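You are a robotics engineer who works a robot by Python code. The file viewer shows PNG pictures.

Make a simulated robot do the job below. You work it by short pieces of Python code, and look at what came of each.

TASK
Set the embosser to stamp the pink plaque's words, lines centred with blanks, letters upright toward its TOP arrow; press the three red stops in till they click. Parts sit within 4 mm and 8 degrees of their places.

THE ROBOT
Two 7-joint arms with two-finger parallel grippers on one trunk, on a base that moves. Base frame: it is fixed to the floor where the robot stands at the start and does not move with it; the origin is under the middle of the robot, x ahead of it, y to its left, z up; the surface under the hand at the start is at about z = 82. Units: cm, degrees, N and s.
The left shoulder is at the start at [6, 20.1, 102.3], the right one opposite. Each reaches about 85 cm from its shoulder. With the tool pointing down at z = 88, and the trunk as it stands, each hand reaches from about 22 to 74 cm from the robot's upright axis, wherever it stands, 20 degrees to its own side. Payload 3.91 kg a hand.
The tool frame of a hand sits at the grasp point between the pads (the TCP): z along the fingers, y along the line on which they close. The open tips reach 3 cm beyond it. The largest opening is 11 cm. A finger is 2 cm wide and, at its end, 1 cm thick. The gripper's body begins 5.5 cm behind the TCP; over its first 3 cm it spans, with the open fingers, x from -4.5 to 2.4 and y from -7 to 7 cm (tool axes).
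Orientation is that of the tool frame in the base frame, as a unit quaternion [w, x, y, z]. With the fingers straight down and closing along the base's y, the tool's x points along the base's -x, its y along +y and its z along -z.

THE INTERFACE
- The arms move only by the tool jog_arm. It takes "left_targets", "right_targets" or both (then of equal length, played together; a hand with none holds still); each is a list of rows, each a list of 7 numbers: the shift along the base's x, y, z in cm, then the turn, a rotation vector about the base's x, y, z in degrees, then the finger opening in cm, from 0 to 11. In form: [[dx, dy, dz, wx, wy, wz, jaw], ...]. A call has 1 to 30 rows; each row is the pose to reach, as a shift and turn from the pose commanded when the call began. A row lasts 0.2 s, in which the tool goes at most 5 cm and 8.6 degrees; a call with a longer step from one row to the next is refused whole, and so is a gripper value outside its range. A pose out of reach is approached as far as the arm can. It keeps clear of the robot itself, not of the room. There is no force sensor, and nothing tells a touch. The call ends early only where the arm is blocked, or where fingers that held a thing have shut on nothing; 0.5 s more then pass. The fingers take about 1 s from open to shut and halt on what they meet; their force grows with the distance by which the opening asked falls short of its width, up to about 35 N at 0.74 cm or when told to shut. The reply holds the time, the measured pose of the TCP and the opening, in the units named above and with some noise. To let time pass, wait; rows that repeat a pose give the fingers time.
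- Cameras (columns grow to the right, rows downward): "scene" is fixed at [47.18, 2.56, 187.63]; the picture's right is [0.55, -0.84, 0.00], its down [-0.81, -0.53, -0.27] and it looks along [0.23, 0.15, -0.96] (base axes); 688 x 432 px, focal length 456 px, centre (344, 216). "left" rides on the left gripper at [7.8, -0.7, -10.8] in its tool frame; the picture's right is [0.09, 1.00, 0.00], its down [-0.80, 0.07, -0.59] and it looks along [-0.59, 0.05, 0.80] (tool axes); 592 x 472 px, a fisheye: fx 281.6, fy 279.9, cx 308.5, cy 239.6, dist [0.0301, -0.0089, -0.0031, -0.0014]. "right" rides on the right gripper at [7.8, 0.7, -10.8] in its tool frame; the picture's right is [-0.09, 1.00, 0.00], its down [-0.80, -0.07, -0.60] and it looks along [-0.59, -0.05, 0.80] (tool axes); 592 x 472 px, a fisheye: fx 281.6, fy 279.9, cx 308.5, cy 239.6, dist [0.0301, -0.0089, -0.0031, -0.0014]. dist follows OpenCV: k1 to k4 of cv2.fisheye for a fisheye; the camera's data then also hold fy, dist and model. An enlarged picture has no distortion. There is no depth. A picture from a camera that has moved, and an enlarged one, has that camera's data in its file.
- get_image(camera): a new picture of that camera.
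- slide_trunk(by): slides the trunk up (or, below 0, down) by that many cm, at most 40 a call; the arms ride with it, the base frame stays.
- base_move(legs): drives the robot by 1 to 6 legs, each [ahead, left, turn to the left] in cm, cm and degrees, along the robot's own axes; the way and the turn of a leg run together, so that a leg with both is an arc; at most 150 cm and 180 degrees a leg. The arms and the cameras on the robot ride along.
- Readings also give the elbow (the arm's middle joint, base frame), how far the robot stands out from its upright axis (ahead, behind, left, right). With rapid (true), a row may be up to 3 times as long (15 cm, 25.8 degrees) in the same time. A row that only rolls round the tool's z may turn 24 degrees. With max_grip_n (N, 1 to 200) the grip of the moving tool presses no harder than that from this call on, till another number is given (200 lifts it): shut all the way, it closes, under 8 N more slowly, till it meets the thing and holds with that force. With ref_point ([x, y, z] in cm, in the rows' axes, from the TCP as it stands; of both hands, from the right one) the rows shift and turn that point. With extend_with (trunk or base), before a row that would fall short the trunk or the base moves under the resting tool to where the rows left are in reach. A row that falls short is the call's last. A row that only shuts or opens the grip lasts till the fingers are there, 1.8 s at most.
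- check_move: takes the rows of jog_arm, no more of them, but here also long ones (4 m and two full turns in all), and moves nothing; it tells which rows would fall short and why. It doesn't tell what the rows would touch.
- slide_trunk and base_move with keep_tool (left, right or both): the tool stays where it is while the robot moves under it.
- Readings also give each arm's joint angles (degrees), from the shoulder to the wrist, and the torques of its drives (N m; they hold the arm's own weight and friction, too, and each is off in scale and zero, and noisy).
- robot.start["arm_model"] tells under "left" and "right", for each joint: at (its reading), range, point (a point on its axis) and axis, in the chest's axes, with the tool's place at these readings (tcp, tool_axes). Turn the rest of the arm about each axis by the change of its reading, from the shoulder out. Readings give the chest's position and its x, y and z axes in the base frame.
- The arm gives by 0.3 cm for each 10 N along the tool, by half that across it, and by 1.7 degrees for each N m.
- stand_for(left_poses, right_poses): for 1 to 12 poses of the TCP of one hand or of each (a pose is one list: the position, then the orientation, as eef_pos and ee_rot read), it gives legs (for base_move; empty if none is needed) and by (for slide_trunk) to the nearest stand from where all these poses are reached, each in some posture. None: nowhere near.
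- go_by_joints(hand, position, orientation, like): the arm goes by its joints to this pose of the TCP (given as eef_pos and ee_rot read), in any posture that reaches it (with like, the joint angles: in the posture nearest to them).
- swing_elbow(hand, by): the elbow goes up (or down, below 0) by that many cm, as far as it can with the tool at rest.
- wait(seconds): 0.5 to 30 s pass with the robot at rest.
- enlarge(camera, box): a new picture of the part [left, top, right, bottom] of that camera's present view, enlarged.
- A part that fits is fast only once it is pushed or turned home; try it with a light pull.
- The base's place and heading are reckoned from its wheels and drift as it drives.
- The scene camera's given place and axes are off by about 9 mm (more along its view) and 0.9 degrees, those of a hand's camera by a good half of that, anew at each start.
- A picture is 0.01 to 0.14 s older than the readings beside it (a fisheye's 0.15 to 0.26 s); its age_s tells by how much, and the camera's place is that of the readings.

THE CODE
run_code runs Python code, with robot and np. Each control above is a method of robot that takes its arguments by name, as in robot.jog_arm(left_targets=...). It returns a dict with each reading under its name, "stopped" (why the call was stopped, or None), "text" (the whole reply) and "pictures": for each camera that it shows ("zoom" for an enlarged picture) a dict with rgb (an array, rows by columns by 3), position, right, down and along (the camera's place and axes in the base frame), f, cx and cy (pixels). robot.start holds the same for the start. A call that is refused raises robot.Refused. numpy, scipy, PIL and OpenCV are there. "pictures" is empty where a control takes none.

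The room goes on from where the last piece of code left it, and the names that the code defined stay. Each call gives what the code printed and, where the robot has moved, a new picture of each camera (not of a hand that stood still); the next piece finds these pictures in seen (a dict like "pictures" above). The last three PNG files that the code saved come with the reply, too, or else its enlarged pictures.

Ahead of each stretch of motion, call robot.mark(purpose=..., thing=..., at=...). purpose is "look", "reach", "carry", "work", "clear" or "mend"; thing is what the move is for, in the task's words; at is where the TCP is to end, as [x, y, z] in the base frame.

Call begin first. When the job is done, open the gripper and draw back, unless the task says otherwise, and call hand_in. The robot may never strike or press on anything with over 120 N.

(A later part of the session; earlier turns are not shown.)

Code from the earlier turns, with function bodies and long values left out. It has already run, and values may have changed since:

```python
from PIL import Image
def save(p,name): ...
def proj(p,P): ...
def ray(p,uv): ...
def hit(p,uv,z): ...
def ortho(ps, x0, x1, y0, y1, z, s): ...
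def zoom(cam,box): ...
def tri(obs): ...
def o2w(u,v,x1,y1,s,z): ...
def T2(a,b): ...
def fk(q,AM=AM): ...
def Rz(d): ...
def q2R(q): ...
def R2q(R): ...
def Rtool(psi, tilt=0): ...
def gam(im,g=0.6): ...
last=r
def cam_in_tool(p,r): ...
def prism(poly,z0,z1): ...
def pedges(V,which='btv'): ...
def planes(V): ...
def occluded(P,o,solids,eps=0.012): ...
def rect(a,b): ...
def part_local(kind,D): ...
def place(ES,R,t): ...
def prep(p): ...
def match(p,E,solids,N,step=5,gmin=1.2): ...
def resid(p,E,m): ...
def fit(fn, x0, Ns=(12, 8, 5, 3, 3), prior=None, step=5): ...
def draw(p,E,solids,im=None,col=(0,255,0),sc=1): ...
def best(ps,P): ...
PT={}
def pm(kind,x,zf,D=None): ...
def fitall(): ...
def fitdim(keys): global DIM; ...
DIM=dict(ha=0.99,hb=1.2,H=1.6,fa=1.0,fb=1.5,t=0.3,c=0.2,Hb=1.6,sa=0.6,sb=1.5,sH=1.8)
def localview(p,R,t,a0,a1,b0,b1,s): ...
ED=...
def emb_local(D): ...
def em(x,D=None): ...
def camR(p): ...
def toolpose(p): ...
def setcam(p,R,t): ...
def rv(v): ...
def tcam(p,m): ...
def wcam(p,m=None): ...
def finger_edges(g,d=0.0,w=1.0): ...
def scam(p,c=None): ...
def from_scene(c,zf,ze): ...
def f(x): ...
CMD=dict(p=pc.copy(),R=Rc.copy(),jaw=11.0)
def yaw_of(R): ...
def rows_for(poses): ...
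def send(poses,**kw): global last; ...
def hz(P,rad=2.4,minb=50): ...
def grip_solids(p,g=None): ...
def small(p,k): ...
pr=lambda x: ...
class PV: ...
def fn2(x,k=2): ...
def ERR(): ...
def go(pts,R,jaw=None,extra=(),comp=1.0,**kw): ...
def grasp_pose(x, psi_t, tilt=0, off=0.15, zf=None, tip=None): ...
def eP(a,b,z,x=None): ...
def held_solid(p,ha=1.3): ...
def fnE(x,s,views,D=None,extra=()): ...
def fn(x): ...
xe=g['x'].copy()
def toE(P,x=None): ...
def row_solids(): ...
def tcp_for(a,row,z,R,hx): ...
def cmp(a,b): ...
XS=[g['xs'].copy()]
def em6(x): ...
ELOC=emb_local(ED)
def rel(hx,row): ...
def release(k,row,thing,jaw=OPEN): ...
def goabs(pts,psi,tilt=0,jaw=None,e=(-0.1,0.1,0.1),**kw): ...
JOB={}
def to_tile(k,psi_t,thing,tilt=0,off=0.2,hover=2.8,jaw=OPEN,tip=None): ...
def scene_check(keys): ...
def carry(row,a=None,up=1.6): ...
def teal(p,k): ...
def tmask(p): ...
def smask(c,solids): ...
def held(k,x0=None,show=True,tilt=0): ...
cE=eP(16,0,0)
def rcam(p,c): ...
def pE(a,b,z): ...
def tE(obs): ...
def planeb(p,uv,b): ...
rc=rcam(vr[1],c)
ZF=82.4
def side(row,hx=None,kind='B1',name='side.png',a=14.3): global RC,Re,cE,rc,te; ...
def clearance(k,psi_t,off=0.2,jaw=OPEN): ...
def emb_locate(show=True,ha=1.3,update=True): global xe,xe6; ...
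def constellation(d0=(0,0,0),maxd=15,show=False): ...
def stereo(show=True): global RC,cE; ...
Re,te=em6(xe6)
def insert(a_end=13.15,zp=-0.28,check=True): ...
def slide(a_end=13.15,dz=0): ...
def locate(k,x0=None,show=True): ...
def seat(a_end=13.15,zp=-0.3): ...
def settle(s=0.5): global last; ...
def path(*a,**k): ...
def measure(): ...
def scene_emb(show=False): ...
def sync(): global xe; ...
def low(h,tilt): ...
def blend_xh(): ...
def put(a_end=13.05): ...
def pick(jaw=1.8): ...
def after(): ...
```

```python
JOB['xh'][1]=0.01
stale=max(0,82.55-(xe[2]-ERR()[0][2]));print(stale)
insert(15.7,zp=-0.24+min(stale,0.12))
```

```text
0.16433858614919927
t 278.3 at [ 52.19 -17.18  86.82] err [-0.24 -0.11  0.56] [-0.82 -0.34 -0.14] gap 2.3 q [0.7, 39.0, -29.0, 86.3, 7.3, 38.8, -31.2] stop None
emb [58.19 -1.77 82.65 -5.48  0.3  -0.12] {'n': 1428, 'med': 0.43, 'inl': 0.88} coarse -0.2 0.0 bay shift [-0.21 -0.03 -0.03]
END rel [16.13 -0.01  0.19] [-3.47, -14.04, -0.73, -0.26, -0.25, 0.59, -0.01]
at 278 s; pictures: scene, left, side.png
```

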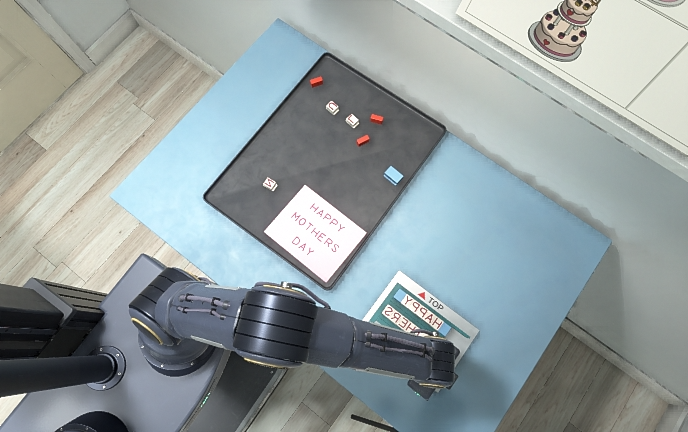

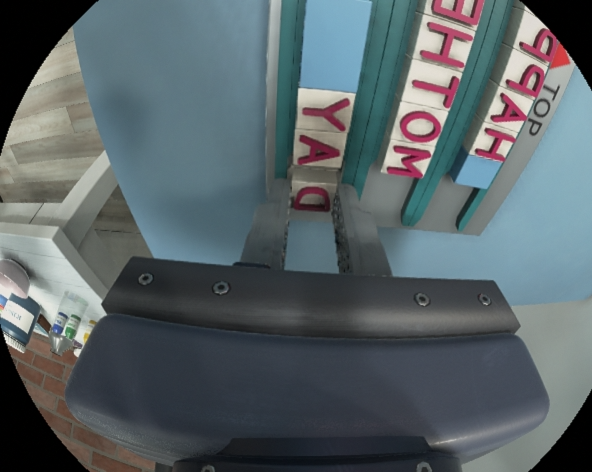

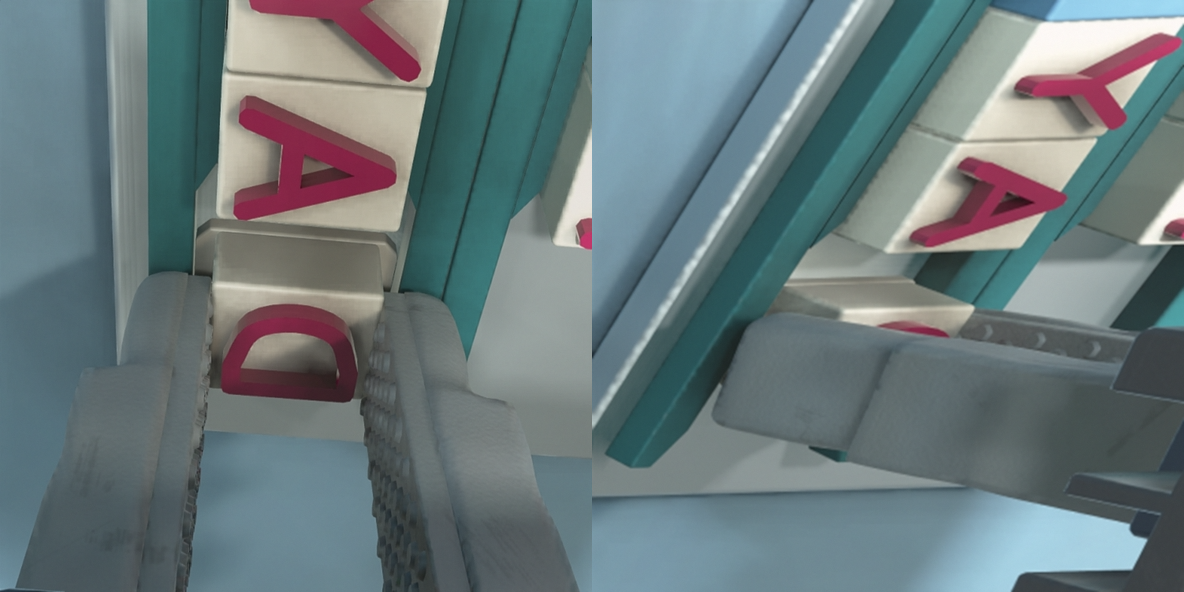

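```python
Re0=Rz(xe[3]-90);d=Re0@[13.25-JOB['end'][0],0,0.22]
robot.mark(purpose='work',thing='letter D',at=(CMD['act'][1]+d).tolist())
send(path([CMD['p']+Re0@[-0.2,0,0.22],CMD['p']+d],CMD['R'],vmax=0.7,acc=0.5,blend=0.1));after()
assert JOB['end'][0]<13.7
scene_check(['B1'])
release('D',-1,'letter D')
to_tile('B1',-10,'long blank',off=0.0,hover=2.5)
scene_emb(True);sync()
```

```text
t 279.8 at [ 52.37 -14.04  86.98] err [-0.33  0.16  0.5 ] [-0.27 -0.02 -0.14] gap 2.3 q [-0.3, 35.4, -31.0, 92.7, 8.1, 36.7, -33.8] stop None
emb [58.08 -1.73 82.81 -5.66  0.1  -0.  ] {'n': 1634, 'med': 0.32, 'inl': 0.88} coarse 0.25 -0.15 bay shift [-0.03 -0.17  0.17]
END rel [13.    0.    0.17] [-3.96, -16.42, -0.48, -1.84, -0.07, 0.23, -0.02]
scene B1 [0.   0.01 0.01] {'n': 141, 'med': 0.19, 'inl': 0.96}
t 280.6 at [ 52.4  -13.91  86.69] err [-0.3   0.3   0.21] [-0.24 -0.02 -0.12] gap 3.5 q [-0.3, 35.5, -31.0, 93.0, 8.2, 36.4, -33.8] stop None
t 283.9 at [86.44 11.64 89.4 ] err [-0.1  -0.06  0.5 ] [0.01 0.16 0.13] gap 3.5 q [49.9, 34.9, -33.5, 65.4, 14.9, 65.1, -86.5] stop None
B1 was [86.44 11.8  -9.85] is [86.57 12.02 -9.91 82.42] {'n': 291, 'med': 0.25, 'inl': 0.99}
scene emb [57.8  -2.49 -5.59] {'n': 1547, 'med': 0.16, 'inl': 0.97} moved since start [-0.37  0.99 -0.24]
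at 284 s; pictures: scene, left, side.png, loc.png, state.png
```

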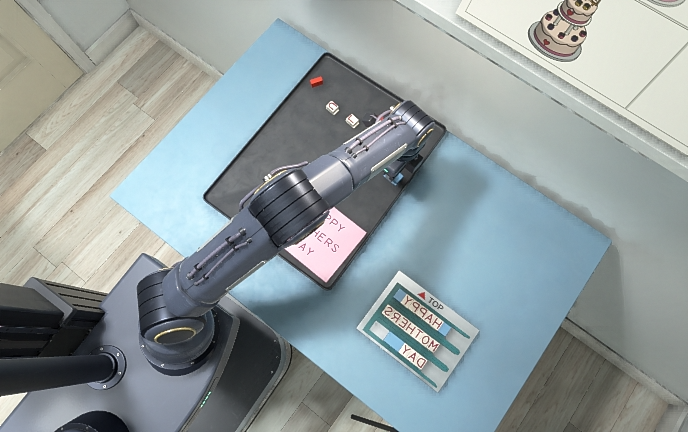

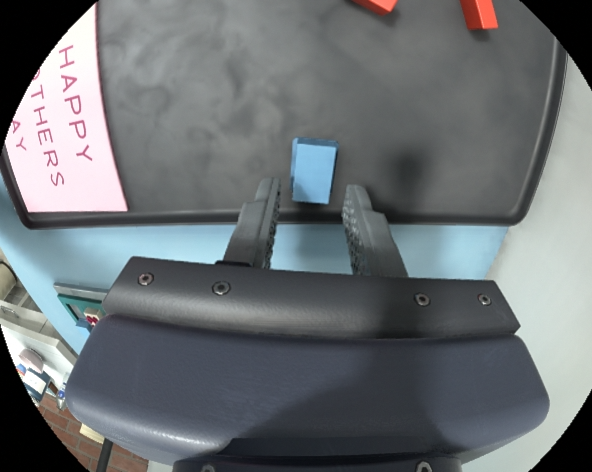

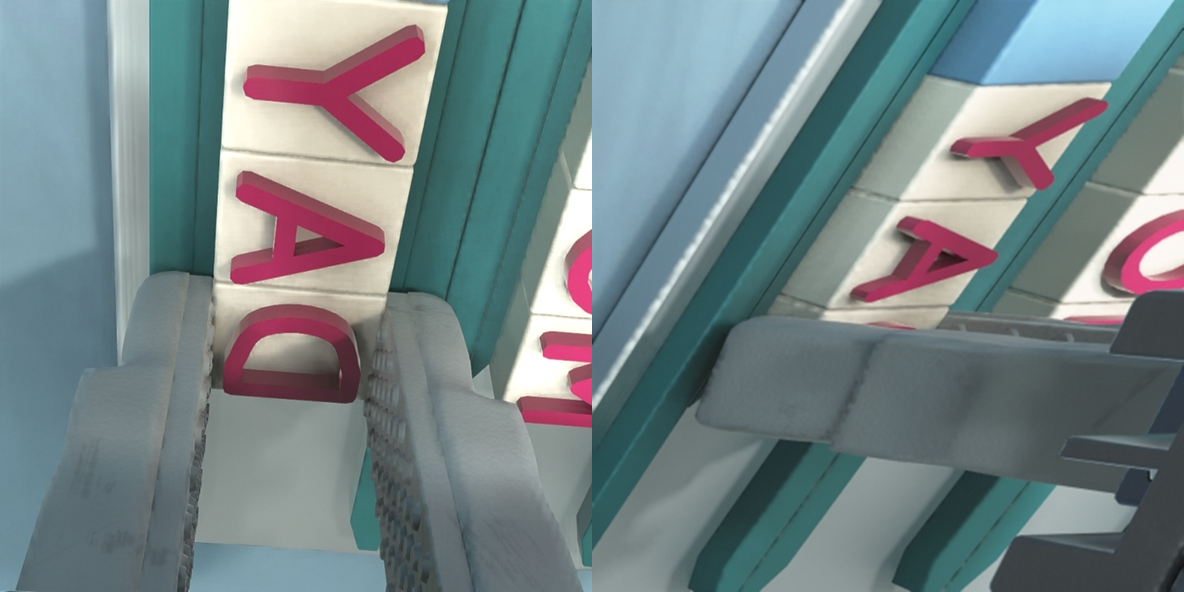

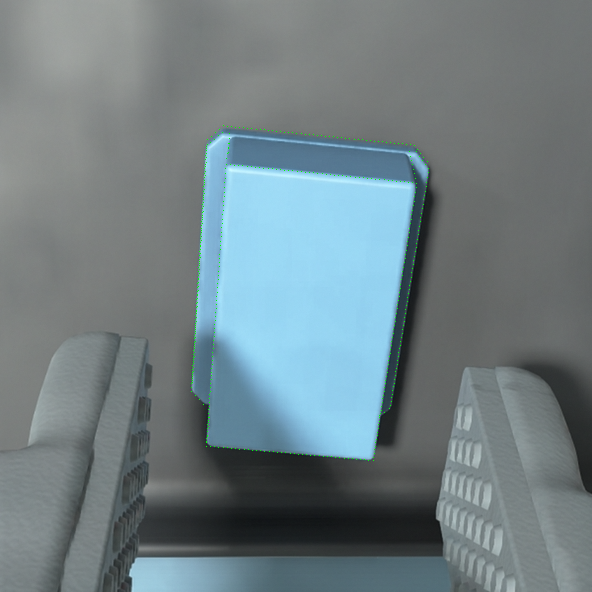

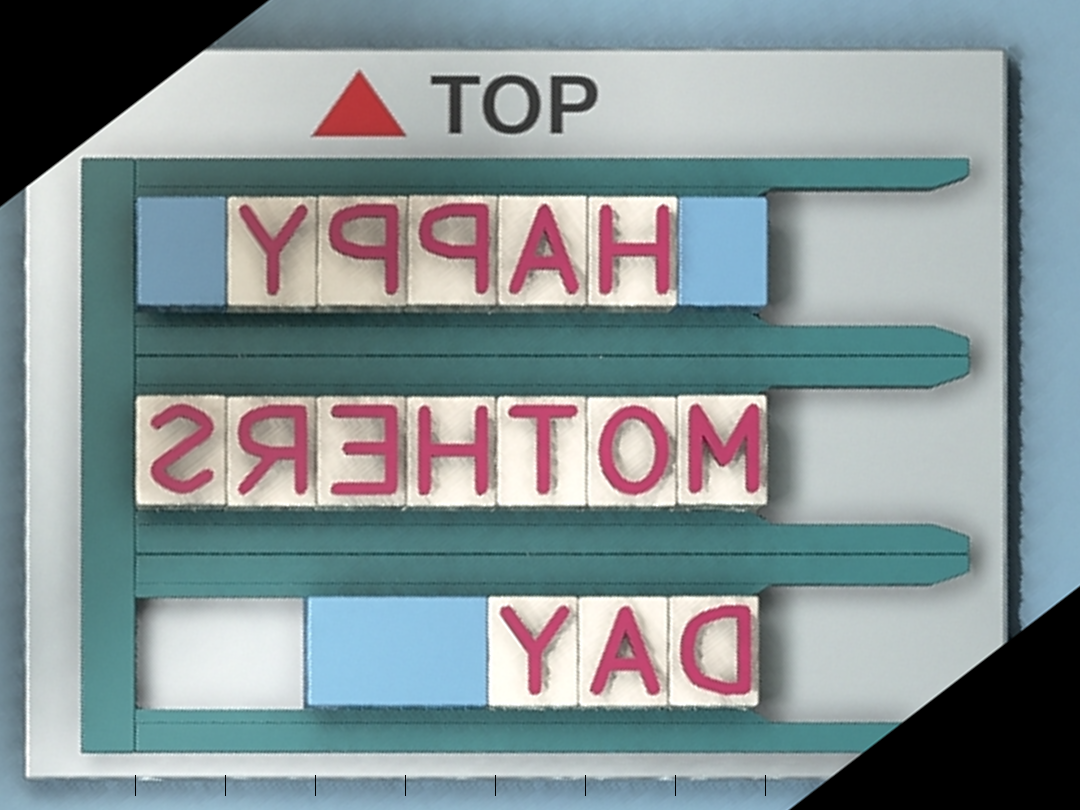

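```python
def refresh():
    pic=robot.get_image(camera='left')['pictures']['left'];CMD['pic']=pic;CMD['act']=toolpose(pic);print('err now',ERR()[0].round(2))
refresh();x,q,x4=locate('B1');JOB.update(x=x,q=q,x4=x4)
if ERR()[0][2]>0.35: JOB['x4'][3]+=0.2
pick();carry(-1);put(12.95)
```

```text
err now [-0.1  -0.06  0.5 ]
B1 was [86.44 11.8  -9.85] is [86.57 12.02 -9.91 82.42] {'n': 292, 'med': 0.25, 'inl': 0.99}
t 285.2 at [86.56 12.14 86.24] err [-0.11  0.06  0.15] [-0.03  0.38  0.27] gap 3.5 q [51.5, 37.1, -32.4, 67.2, 15.9, 61.1, -87.7] stop None
held B1 [-0.23  0.06  4.1   0.57 -1.14  0.58] {'n': 249, 'med': 0.19, 'inl': 0.93}
left to go [ 0.02 -0.24 -0.03]
t 286.6 at [86.38 12.19 86.29] err [-0.29  0.11  0.19] [-0.07 -0.18  0.35] gap 2.3 q [51.1, 36.7, -32.6, 68.0, 15.7, 60.2, -87.6] stop None
held B1 [-0.38 -0.02  3.89  0.69 -2.91  0.39] {'n': 156, 'med': 0.16, 'inl': 0.92}
t 290.1 at [ 51.55 -21.32  88.16] err [-0.1   0.09  0.09] [0.11 0.18 0.03] gap 2.3 q [-0.5, 50.5, -32.2, 63.0, 6.2, 64.2, -25.3] stop None
held B1 [-0.3  -0.02  4.09  0.87 -1.31  0.08] {'n': 172, 'med': 0.19, 'inl': 0.93}
emb [58.23 -1.97 82.58 -5.61  0.08 -0.  ] {'n': 1914, 'med': 0.35, 'inl': 0.89} coarse -0.0 0.3 bay shift [ 0.07  0.3  -0.1 ]
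rel [20.2  -0.34  1.5 ]
stale 0.06
t 293.1 at [ 52.57 -13.13  86.86] err [-0.2   0.08  0.43] [-0.14  0.12  0.01] gap 2.3 q [-3.1, 40.7, -35.4, 85.0, 5.2, 51.6, -29.6] stop None
emb [58.16 -1.84 82.77 -5.77  0.4  -0.14] {'n': 759, 'med': 0.32, 'inl': 0.88} coarse 0.1 -0.05 bay shift [-0.12 -0.13  0.19]
END rel [12.11  0.02  0.04] [-4.33, -19.81, -1.28, -2.37, -0.29, 0.39, -0.01]
at 293 s; pictures: scene, left, held.png, emb.png, side.png
```

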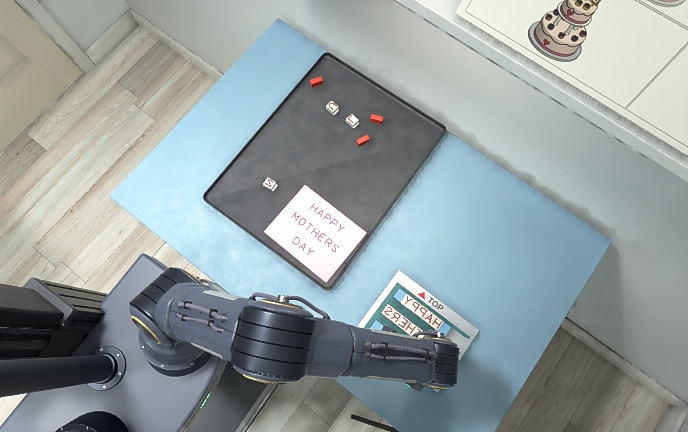

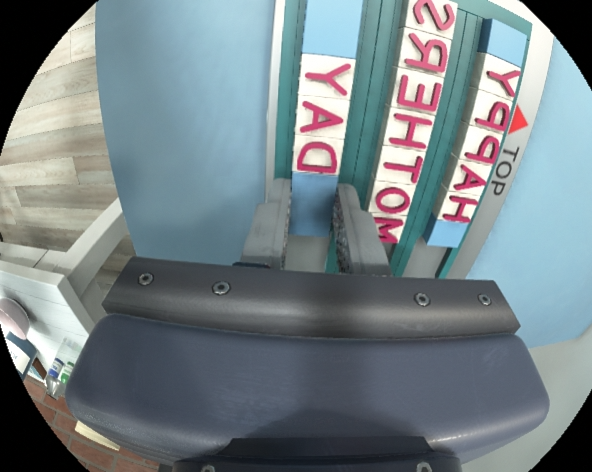

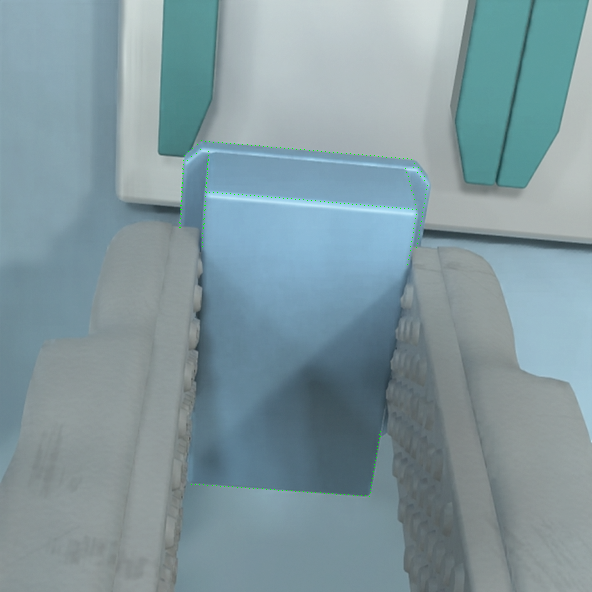

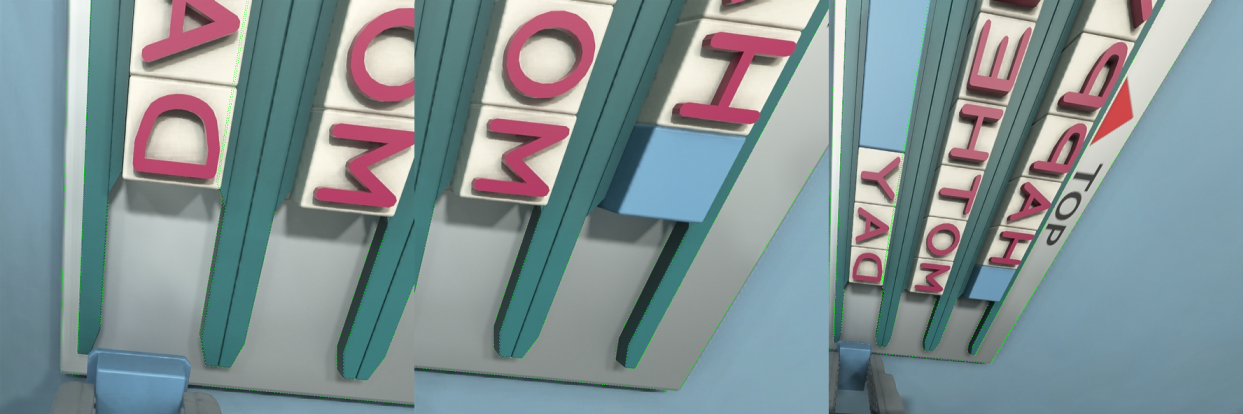

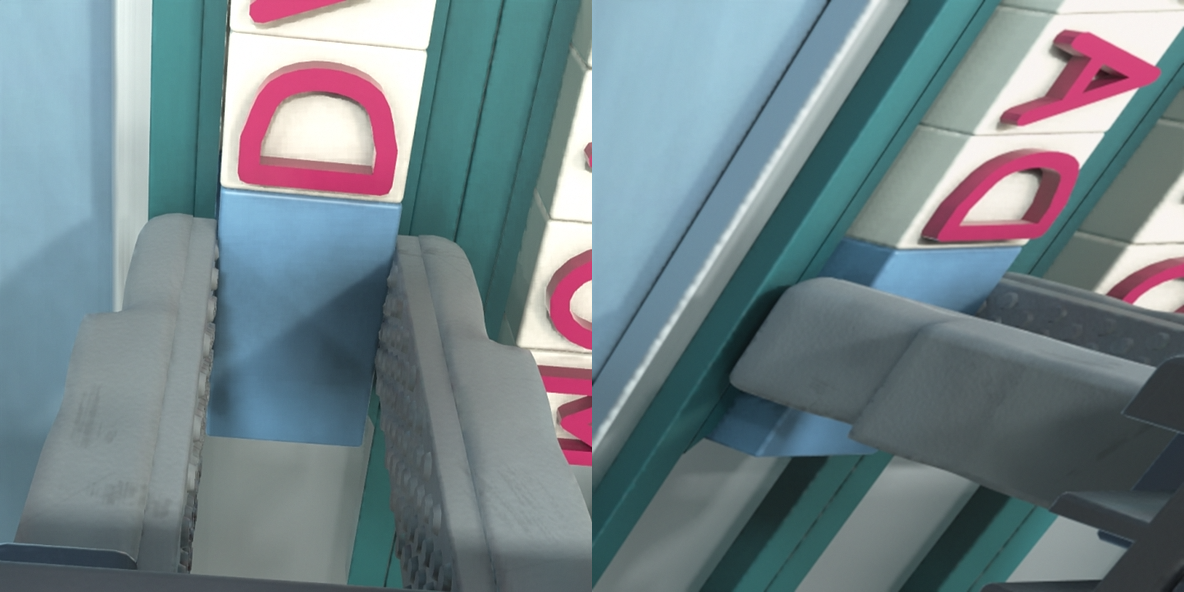

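```python
scene_check(['s3','s2','s1'])
release('B1',-1,'long blank')
for k in ('s1','s2','s3'):print(k,clearance(k,PT[k]['x'][2],0,4.1))
to_tile('s3',-30,'red stop',off=0.0,hover=2.6,jaw=4.1,tip=1.15)
scene_emb(True);sync()
ob=[(n,hz([*PT[n]['x'][:2],ZF+0.9],3.0,40)) for n in ('s3','s2','s1','L')]
Image.fromarray(np.hstack([draw(wcam(p),*pm(PT[n]['kind'],PT[n]['x']+np.r_[JOB['x4'][:2]-PT['s3']['x'][:2],0],JOB['x4'][3]))[80:510,80:510] for n,p in ob])).save('a.png')
```

```text
scene s3 [-0.01  0.01 -0.06] {'n': 69, 'med': 0.41, 'inl': 0.99}
scene s2 [-0.    0.01  0.1 ] {'n': 67, 'med': 0.57, 'inl': 0.99}
scene s1 [-0.    0.01 -0.09] {'n': 68, 'med': 0.24, 'inl': 0.94}
t 294.1 at [ 52.61 -13.07  86.83] err [-0.16  0.15  0.4 ] [-0.07  0.17  0.02] gap 3.49 q [-3.0, 40.7, -35.3, 84.9, 5.2, 51.6, -29.6] stop None
s1 (5.8, 'U')
s2 (1.43, 'L')
s3 (3.17, 's2')
t 297.9 at [90.24 22.91 89.14] err [-0.14  0.11  0.09] [-0.    0.01 -0.  ] gap 4.12 q [64.8, 34.7, -32.2, 63.5, 19.0, 66.1, -120.8] stop None
s3 was [ 90.29  22.9  -29.69] is [ 90.33  22.96 -29.93  82.47] {'n': 181, 'med': 0.26, 'inl': 0.96}
scene emb [57.84 -2.4  -5.79] {'n': 1537, 'med': 0.14, 'inl': 0.98} moved since start [-0.33  1.08 -0.44]
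Traceback (most recent call last):
  File "code90", line 7, in <module>
    ob=[(n,hz([*PT[n]['x'][:2],ZF+0.9],3.0,40)) for n in ('s3','s2','s1','L')]
           ~~^^^^^^^^^^^^^^^^^^^^^^^^^^^^^^^^^
  File "code17", line 5, in hz
    z=zoom('left',b);z['gap']=last['left_finger_gap'];return z
  File "code2", line 37, in zoom
    return robot.enlarge(camera=cam,box=[int(round(b)) for b in box])['pictures']['zoom']
           ~~~~~~~~~~~~~^^^^^^^^^^^^^^^^^^^^^^^^^^^^^^^^^^^^^^^^^^^^^
Refused: -79 is not a number from 0 to 472
at 298 s; pictures: scene, left, loc.png, state.png
```

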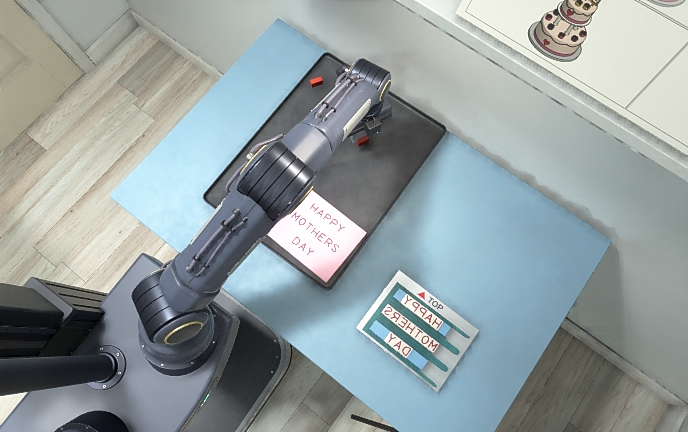

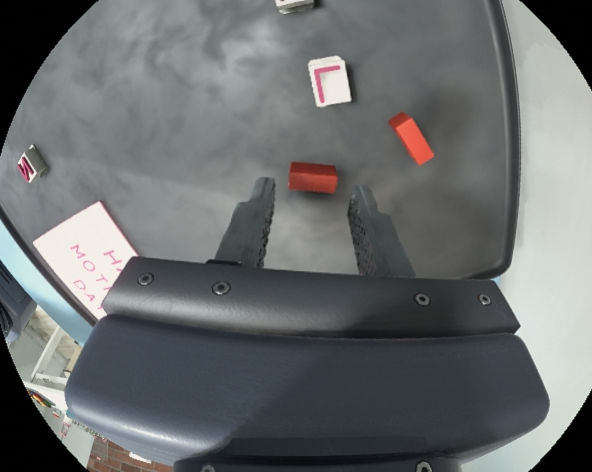

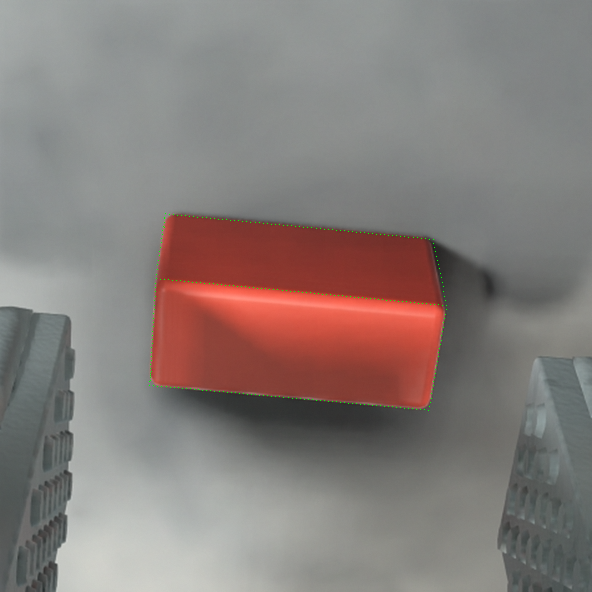

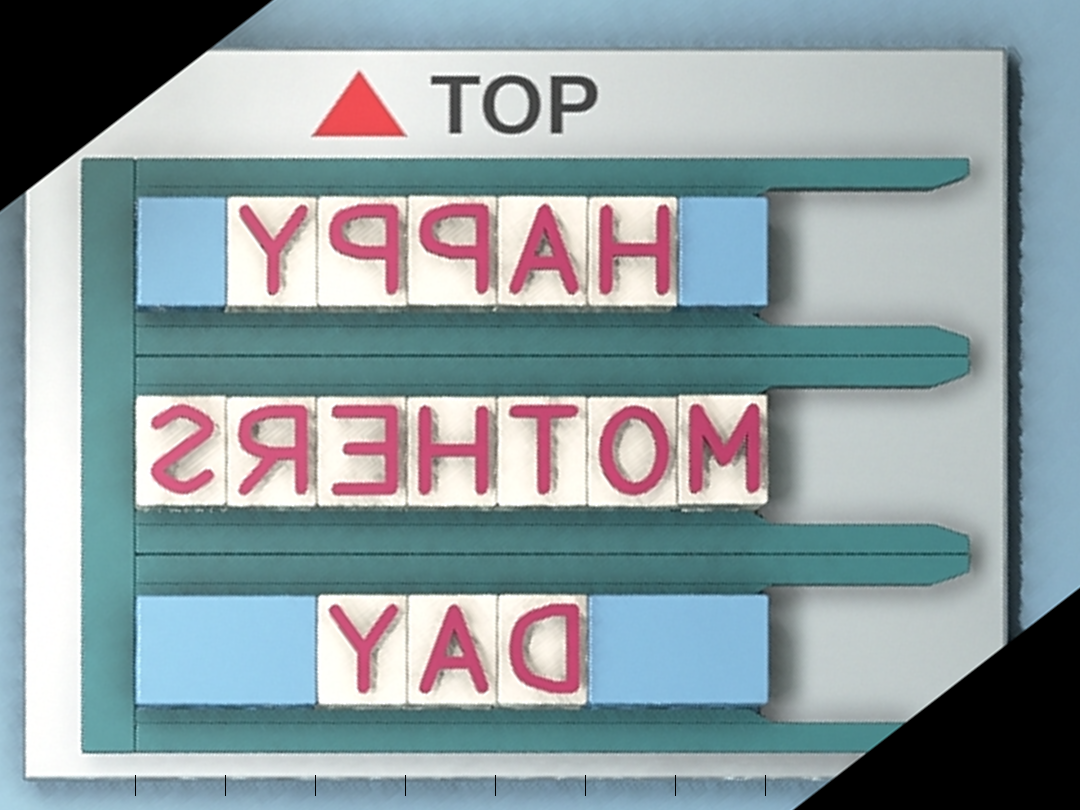

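```python
pick(jaw=2.0);carry(0,a=19.2,up=1.5)
```

```text
t 299.3 at [90.29 23.04 86.53] err [-0.18  0.18  0.13] [-0.05 -0.05  0.42] gap 4.12 q [65.8, 36.9, -31.3, 64.5, 19.8, 63.0, -121.5] stop None
held s3 [-0.11 -0.03  3.92 -0.16  0.72  0.22] {'n': 182, 'med': 0.12, 'inl': 0.98}
left to go [-0.08 -0.08  0.2 ]
t 300.0 at [90.27 23.08 86.83] err [-0.12  0.3   0.23] [0.07 0.01 0.34] gap 2.89 q [65.6, 36.7, -31.4, 64.6, 19.6, 63.2, -121.3] stop None
held s3 [ 0.04 -0.03  4.1  -0.1   0.73 -0.15] {'n': 182, 'med': 0.16, 'inl': 0.96}
t 304.0 at [ 55.66 -21.08  88.36] err [-0.47 -0.06  0.18] [0.01 0.12 0.28] gap 2.89 q [3.1, 51.5, -35.3, 59.2, 9.5, 66.3, -31.1] stop None
held s3 [-0.16  0.02  4.56  0.45  3.05  0.17] {'n': 189, 'med': 0.06, 'inl': 0.97}
emb [57.82 -2.01 82.63 -5.32 -0.17 -0.16] {'n': 2312, 'med': 0.28, 'inl': 0.96} coarse 0.15 0.0 bay shift [ 0.24  0.   -0.05]
rel [19.35 -0.38  1.16]
at 304 s; pictures: scene, left, held.png, emb.png
```

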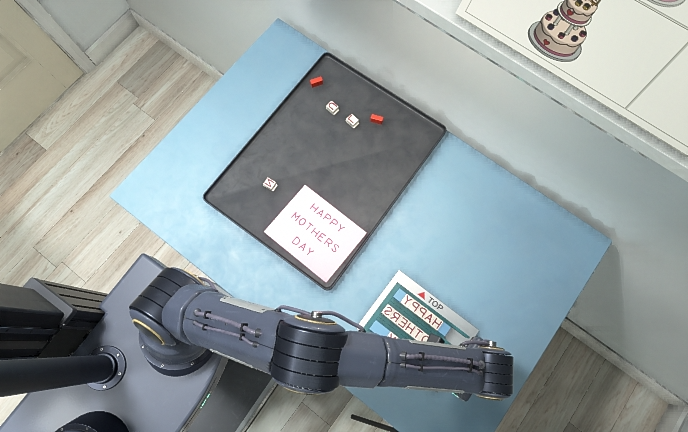

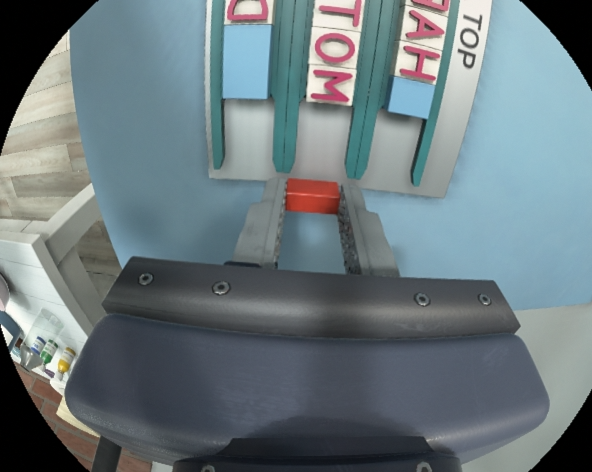

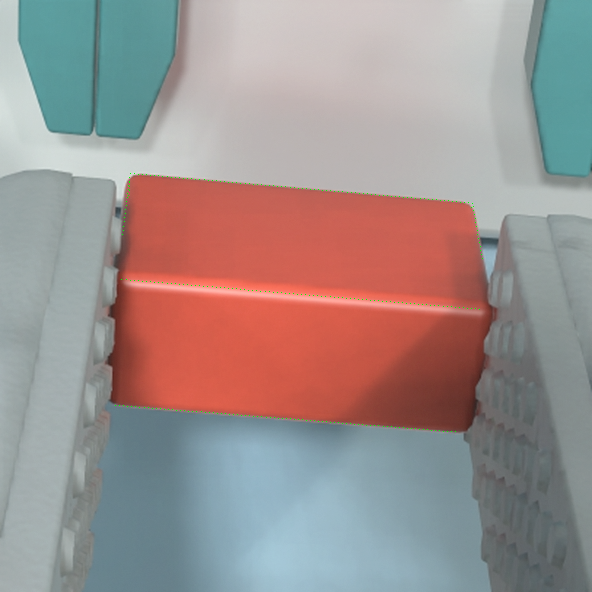

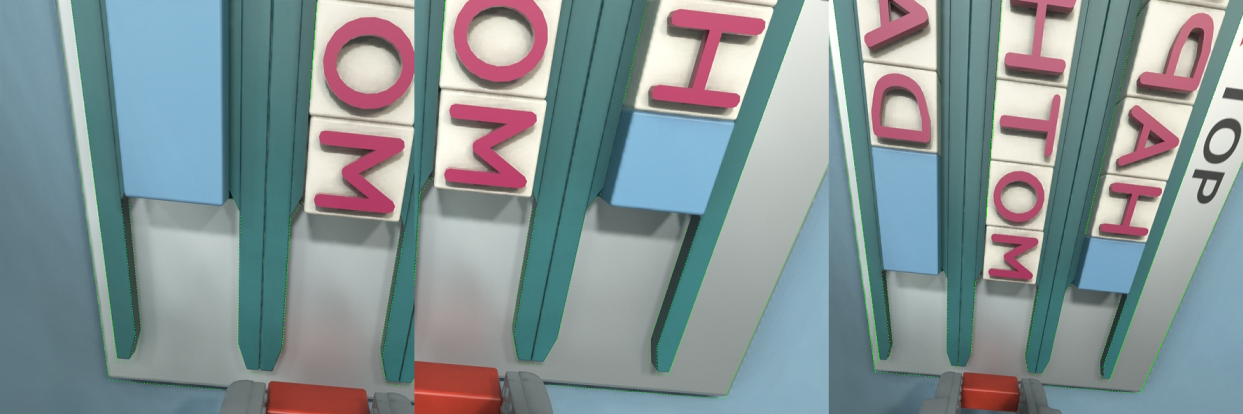

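```python
RC=np.array([-0.3,0.95,0.85,-0.3,0.0,0.42])
def side_align():
    global cE,Re,te
    Re,te=em6(xe6);EW=place(ELOC,Re,te);cE=eP(16,0,0)
    R0r=robot.get_image(camera='right')['pictures']['right']
    def zb(P,h):
        u=proj(rcam(R0r,RC),P);return zoom('right',[u[0]-h,u[1]-h,min(592,u[0]+h),u[1]+h])
    vr=[zb(eP(16,0,0.5),30),zb(eP(4,0,0.5),30)]
    pic=CMD['pic'];pic['gap']=last['left_finger_gap'];ex=row_solids()+held_solid(pic)+grip_solids(pic)
    v=small(vr[0],2);tm=tmask(v)
    def cost(dx,dy):
        c=rcam(v,RC+[dx,dy,0,0,0,0]);return ((smask(c,EW[1][1:])^tm)&~smask(c,ex)).sum()
    _,dx,dy=min((cost(a,b),a,b) for a in np.arange(-.7,.71,.1) for b in np.arange(-.6,.61,.15))
    c,q=fit(lambda c:[(rcam(small(v,2),c),EW[0],EW[1]+ex) for v in vr],RC+[dx,dy,0,0,0,0],Ns=(3,3,2),prior=lambda c:np.r_[(c[3:]-RC[3:])/0.15,(c[2]-RC[2])/0.1])
    c,q=fit(lambda c:[(rcam(v,c),EW[0],EW[1]+ex) for v in vr],c,Ns=(3,2,2),prior=lambda c:(c[3:]-RC[3:])/0.2);print('side',c.round(2),q)
    return c,zb,EW,ex
def side2(hx,kind='stop',name='side.png'):
    global rc
    c,zb,EW,ex=side_align();Ra,pa=CMD['act'];rc=rcam(zb(pa+Ra@hx+[0,0,0.7],13),c)
    im=draw(rc,EW[0],EW[1]+ex,sc=1.5)
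    im=draw(rc,*place(part_local(kind,DIM),Ra@Rtool(90).T,pa+Ra@hx),im=im,sc=1.5,col=(0,0,255))
    im=draw(rc,finger_edges(last['left_finger_gap'],0.06,1)@Ra.T+pa,[],im=im,sc=1.5,col=(255,255,0))
    Image.fromarray(im).save(name)
side2(np.array([0.04,0.01,4.1]))
```

```text
side [-0.55  0.87  0.68 -0.41  0.25  0.81] {'n': 1095, 'med': 0.43, 'inl': 0.69}
at 304 s; pictures: side.png
```

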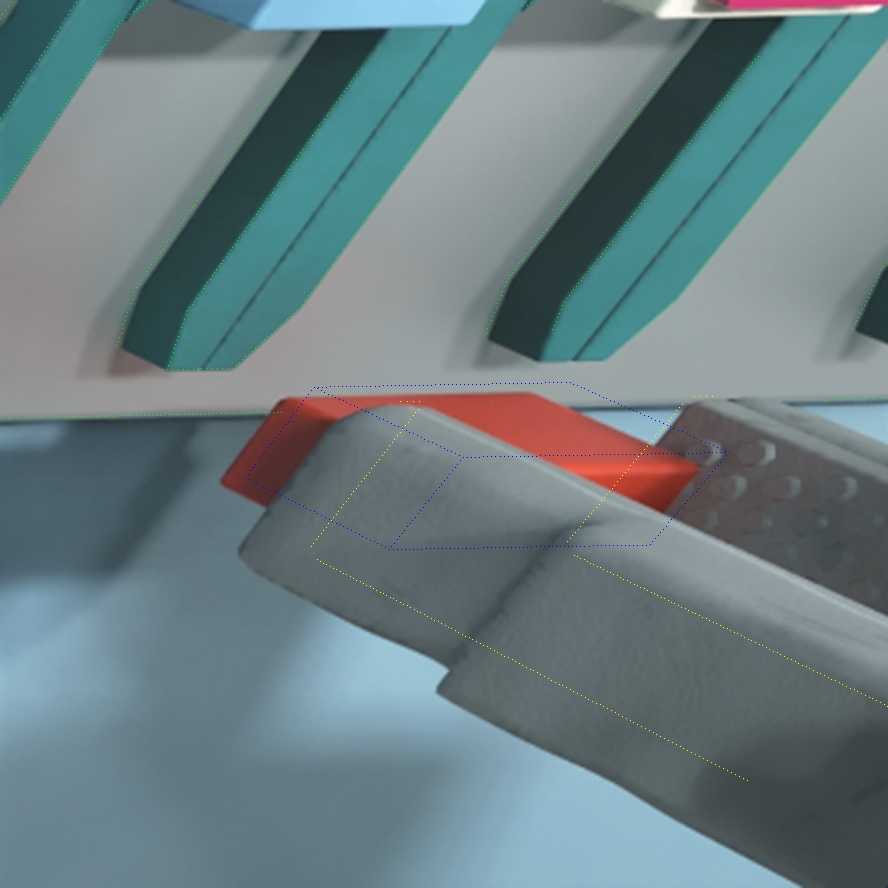

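```python
JOB['xh']=np.array([-0.13,0.01,4.37,0,0,0])
def stop_in(a_end=15.0,z=0.36):
    row=JOB['row'];xh=JOB['xh'];d=rel(xh[:3],row);Ra,pa=CMD['act'];Re=Rz(xe[3]-90)
    dyaw=((xe[3]+XS[-1][2])/2+JOB['dpe']-yaw_of(Ra)+180)%360-180
    pts=[CMD['p']+Re@(np.array(t)-d) for t in ([19.3,0,0.85],[19.2,0,z],[a_end,0,z])]
    robot.mark(purpose='carry',thing='red stop',at=(pts[-1]+pa-CMD['p']).tolist())
    send(path(pts,Rz(dyaw)@CMD['R'],vmax=0.8,acc=0.5,blend=0.3,rot=(0,0.15)))
    stop_state()
def stop_state():
    emb_locate(ha=1.3,show=False);JOB['end']=rel(JOB['xh'][:3],JOB['row']);print('stop rel',JOB['end'].round(2),last['left_joint torques'])
    side2(JOB['xh'][:3]);save(hz(eP(14.9,JOB['row']*ED['p'],1),3),'a.png')
stop_in()
```

```text
t 306.0 at [ 56.78 -16.72  87.16] err [-0.14  0.03 -0.03] [-0.08  0.15  0.18] gap 2.89 q [2.6, 45.8, -35.7, 71.4, 8.3, 59.2, -33.9] stop None
emb [58.24 -1.73 82.45 -5.68  0.12 -0.23] {'n': 1392, 'med': 0.28, 'inl': 0.9} coarse -0.45 0.3 bay shift [-0.31  0.29 -0.18]
stop rel [15.2   0.03  0.35] [-6.43, -23.25, -1.29, -3.6, -0.3, -0.04, 0.04]
side [-0.31  1.15  0.47 -0.48 -0.03  0.23] {'n': 953, 'med': 0.32, 'inl': 0.69}
at 306 s; pictures: scene, left, side.png, a.png
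```

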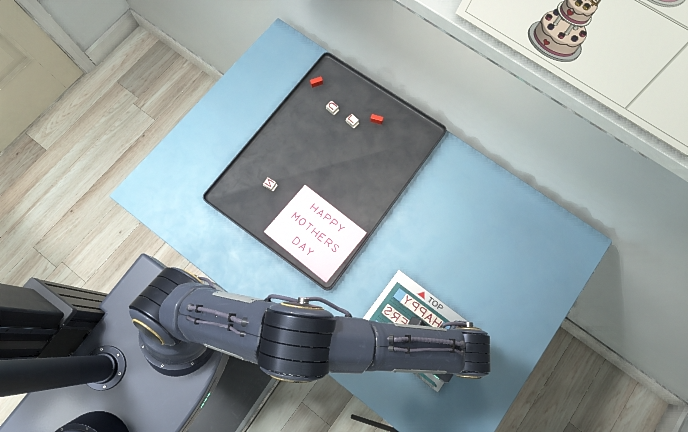

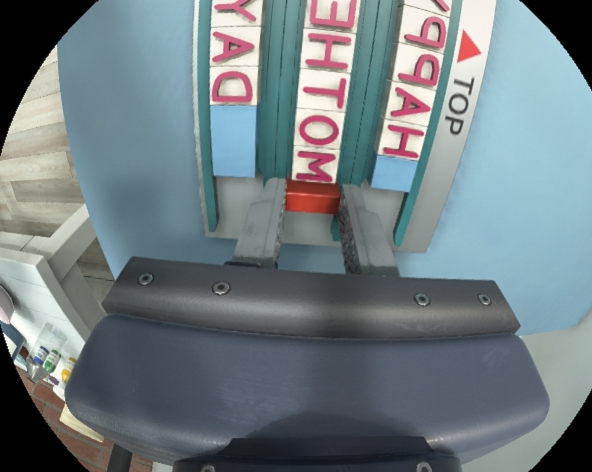

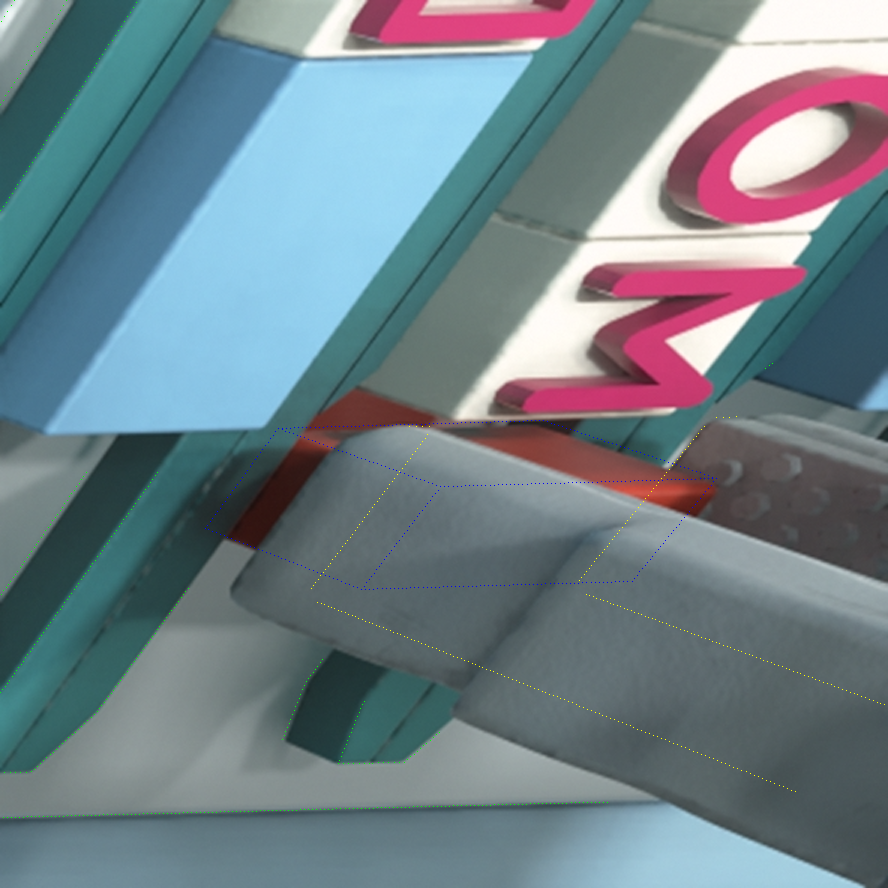

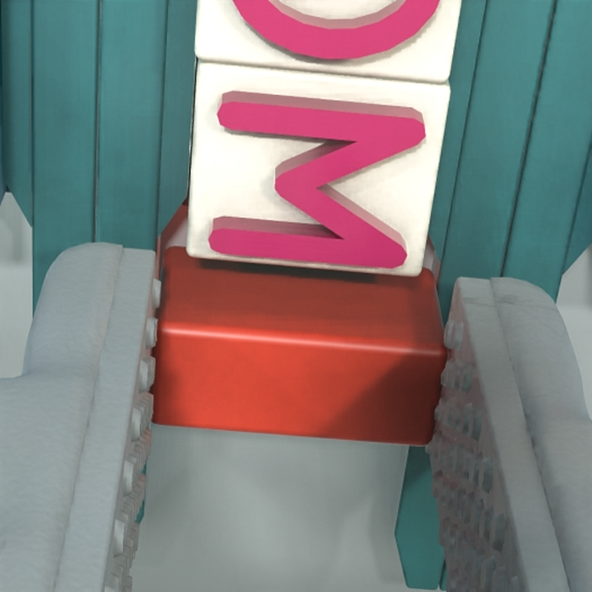

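```python
def press(a=14.97,over=0.65):
    e=JOB['end'];Re0=Rz(xe[3]-90);p0=CMD['p'].copy();da=a-e[0]
    JOB['touch']=p0+Re0@[da,0,-e[2]]
    robot.mark(purpose='work',thing='red stop',at=(CMD['act'][1]+Re0@[da,0,-e[2]]).tolist())
    T=JOB['touch'];R=CMD['R'];j=CMD['jaw']
    send([(p0+Re0@[da,0,-0.25*e[2]],R,j),(T,R,j)]+[(T-[0,0,over*f],R,j) for f in (0.35,0.7,0.95,1)])
    stop_state()
press()
```

```text
t 307.4 at [ 56.72 -16.61  87.02] err [-0.21 -0.1   0.82] [-0.4   0.06  0.16] gap 2.89 q [2.8, 45.9, -35.5, 71.9, 8.3, 58.3, -34.0] stop None
emb [58.19 -1.8  82.53 -5.63  0.13 -0.21] {'n': 1343, 'med': 0.19, 'inl': 0.97} coarse 0.1 -0.05 bay shift [ 0.07 -0.02  0.09]
stop rel [15.05  0.    0.12] [-2.69, -13.58, -1.69, 0.03, -0.63, 0.36, 0.04]
side [-0.21  0.97  0.66 -0.51 -0.13  0.27] {'n': 940, 'med': 0.32, 'inl': 0.69}
at 307 s; pictures: scene, side.png, a.png
```

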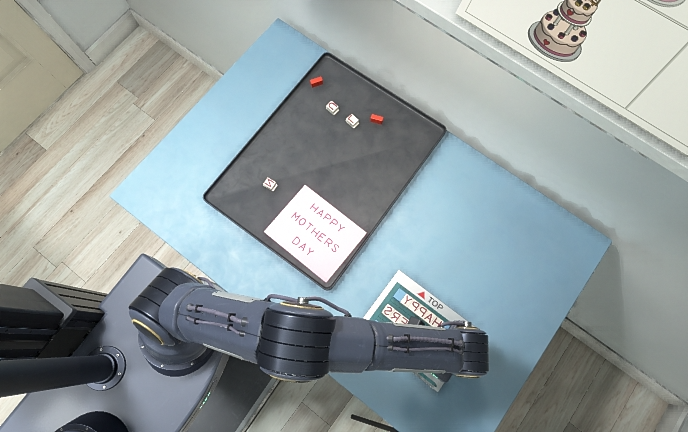

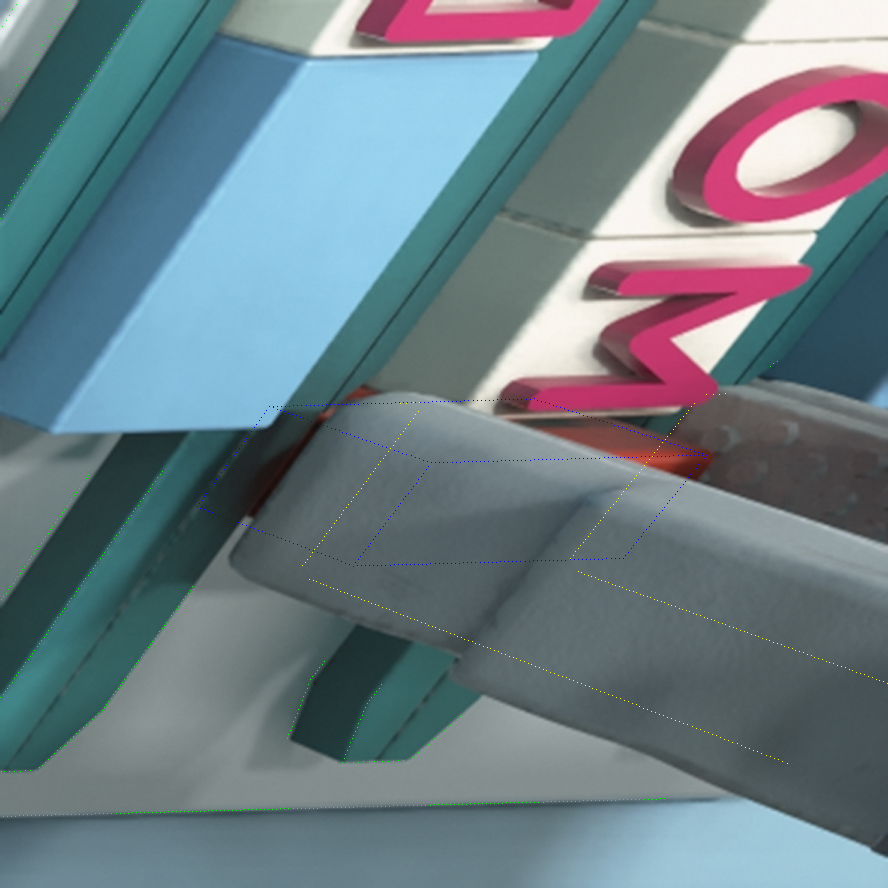

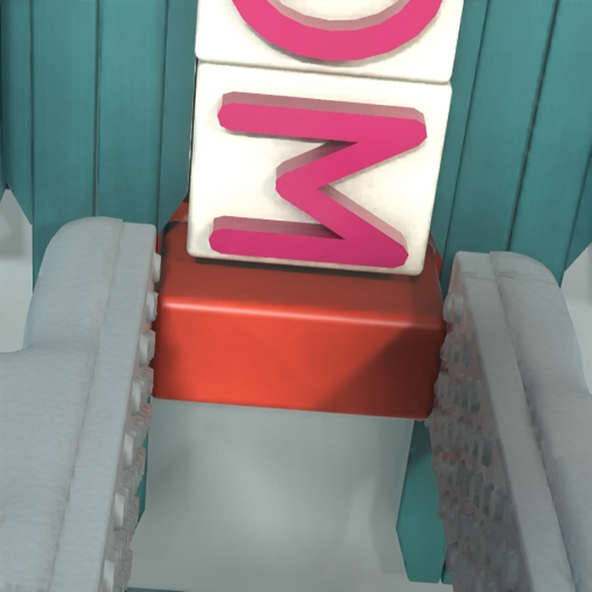

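```python
DIM['sH']=2.0;JOB['xh']=np.array([-0.16,0.01,4.49,0,0,0])
vb=[zoom('right',[525,150,592,215])]
T=JOB['touch']+[0,0,0.05];R=CMD['R'];j=CMD['jaw']
robot.mark(purpose='work',thing='red stop',at=(CMD['act'][1]+[0,0,0.3]).tolist())
send([(T+[0,0,z],R,j) for z in (-0.2,0.15,0.33,0.36)])
stop_state()
v=zoom('right',[525,150,592,215]);Image.fromarray(np.hstack([vb[0]['rgb'],v['rgb']])).save('b.png')
```

```text
t 308.9 at [ 56.72 -16.23  87.46] err [-0.22  0.29  0.21] [ 0.05 -0.05  0.27] gap 2.89 q [1.6, 45.6, -37.1, 72.2, 9.0, 59.0, -34.4] stop None
emb [58.19 -1.43 82.67 -5.49  0.1  -0.14] {'n': 1233, 'med': 0.2, 'inl': 0.97} coarse -0.3 0.0 bay shift [-0.37  0.    0.13]
stop rel [15.03 -0.04  0.31] [-7.68, -21.9, -0.51, -3.58, 0.16, 0.19, 0.03]
side [-0.23  1.04  0.93 -0.39 -0.07  0.23] {'n': 944, 'med': 0.32, 'inl': 0.68}
at 309 s; pictures: scene, left, side.png, a.png, b.png
```

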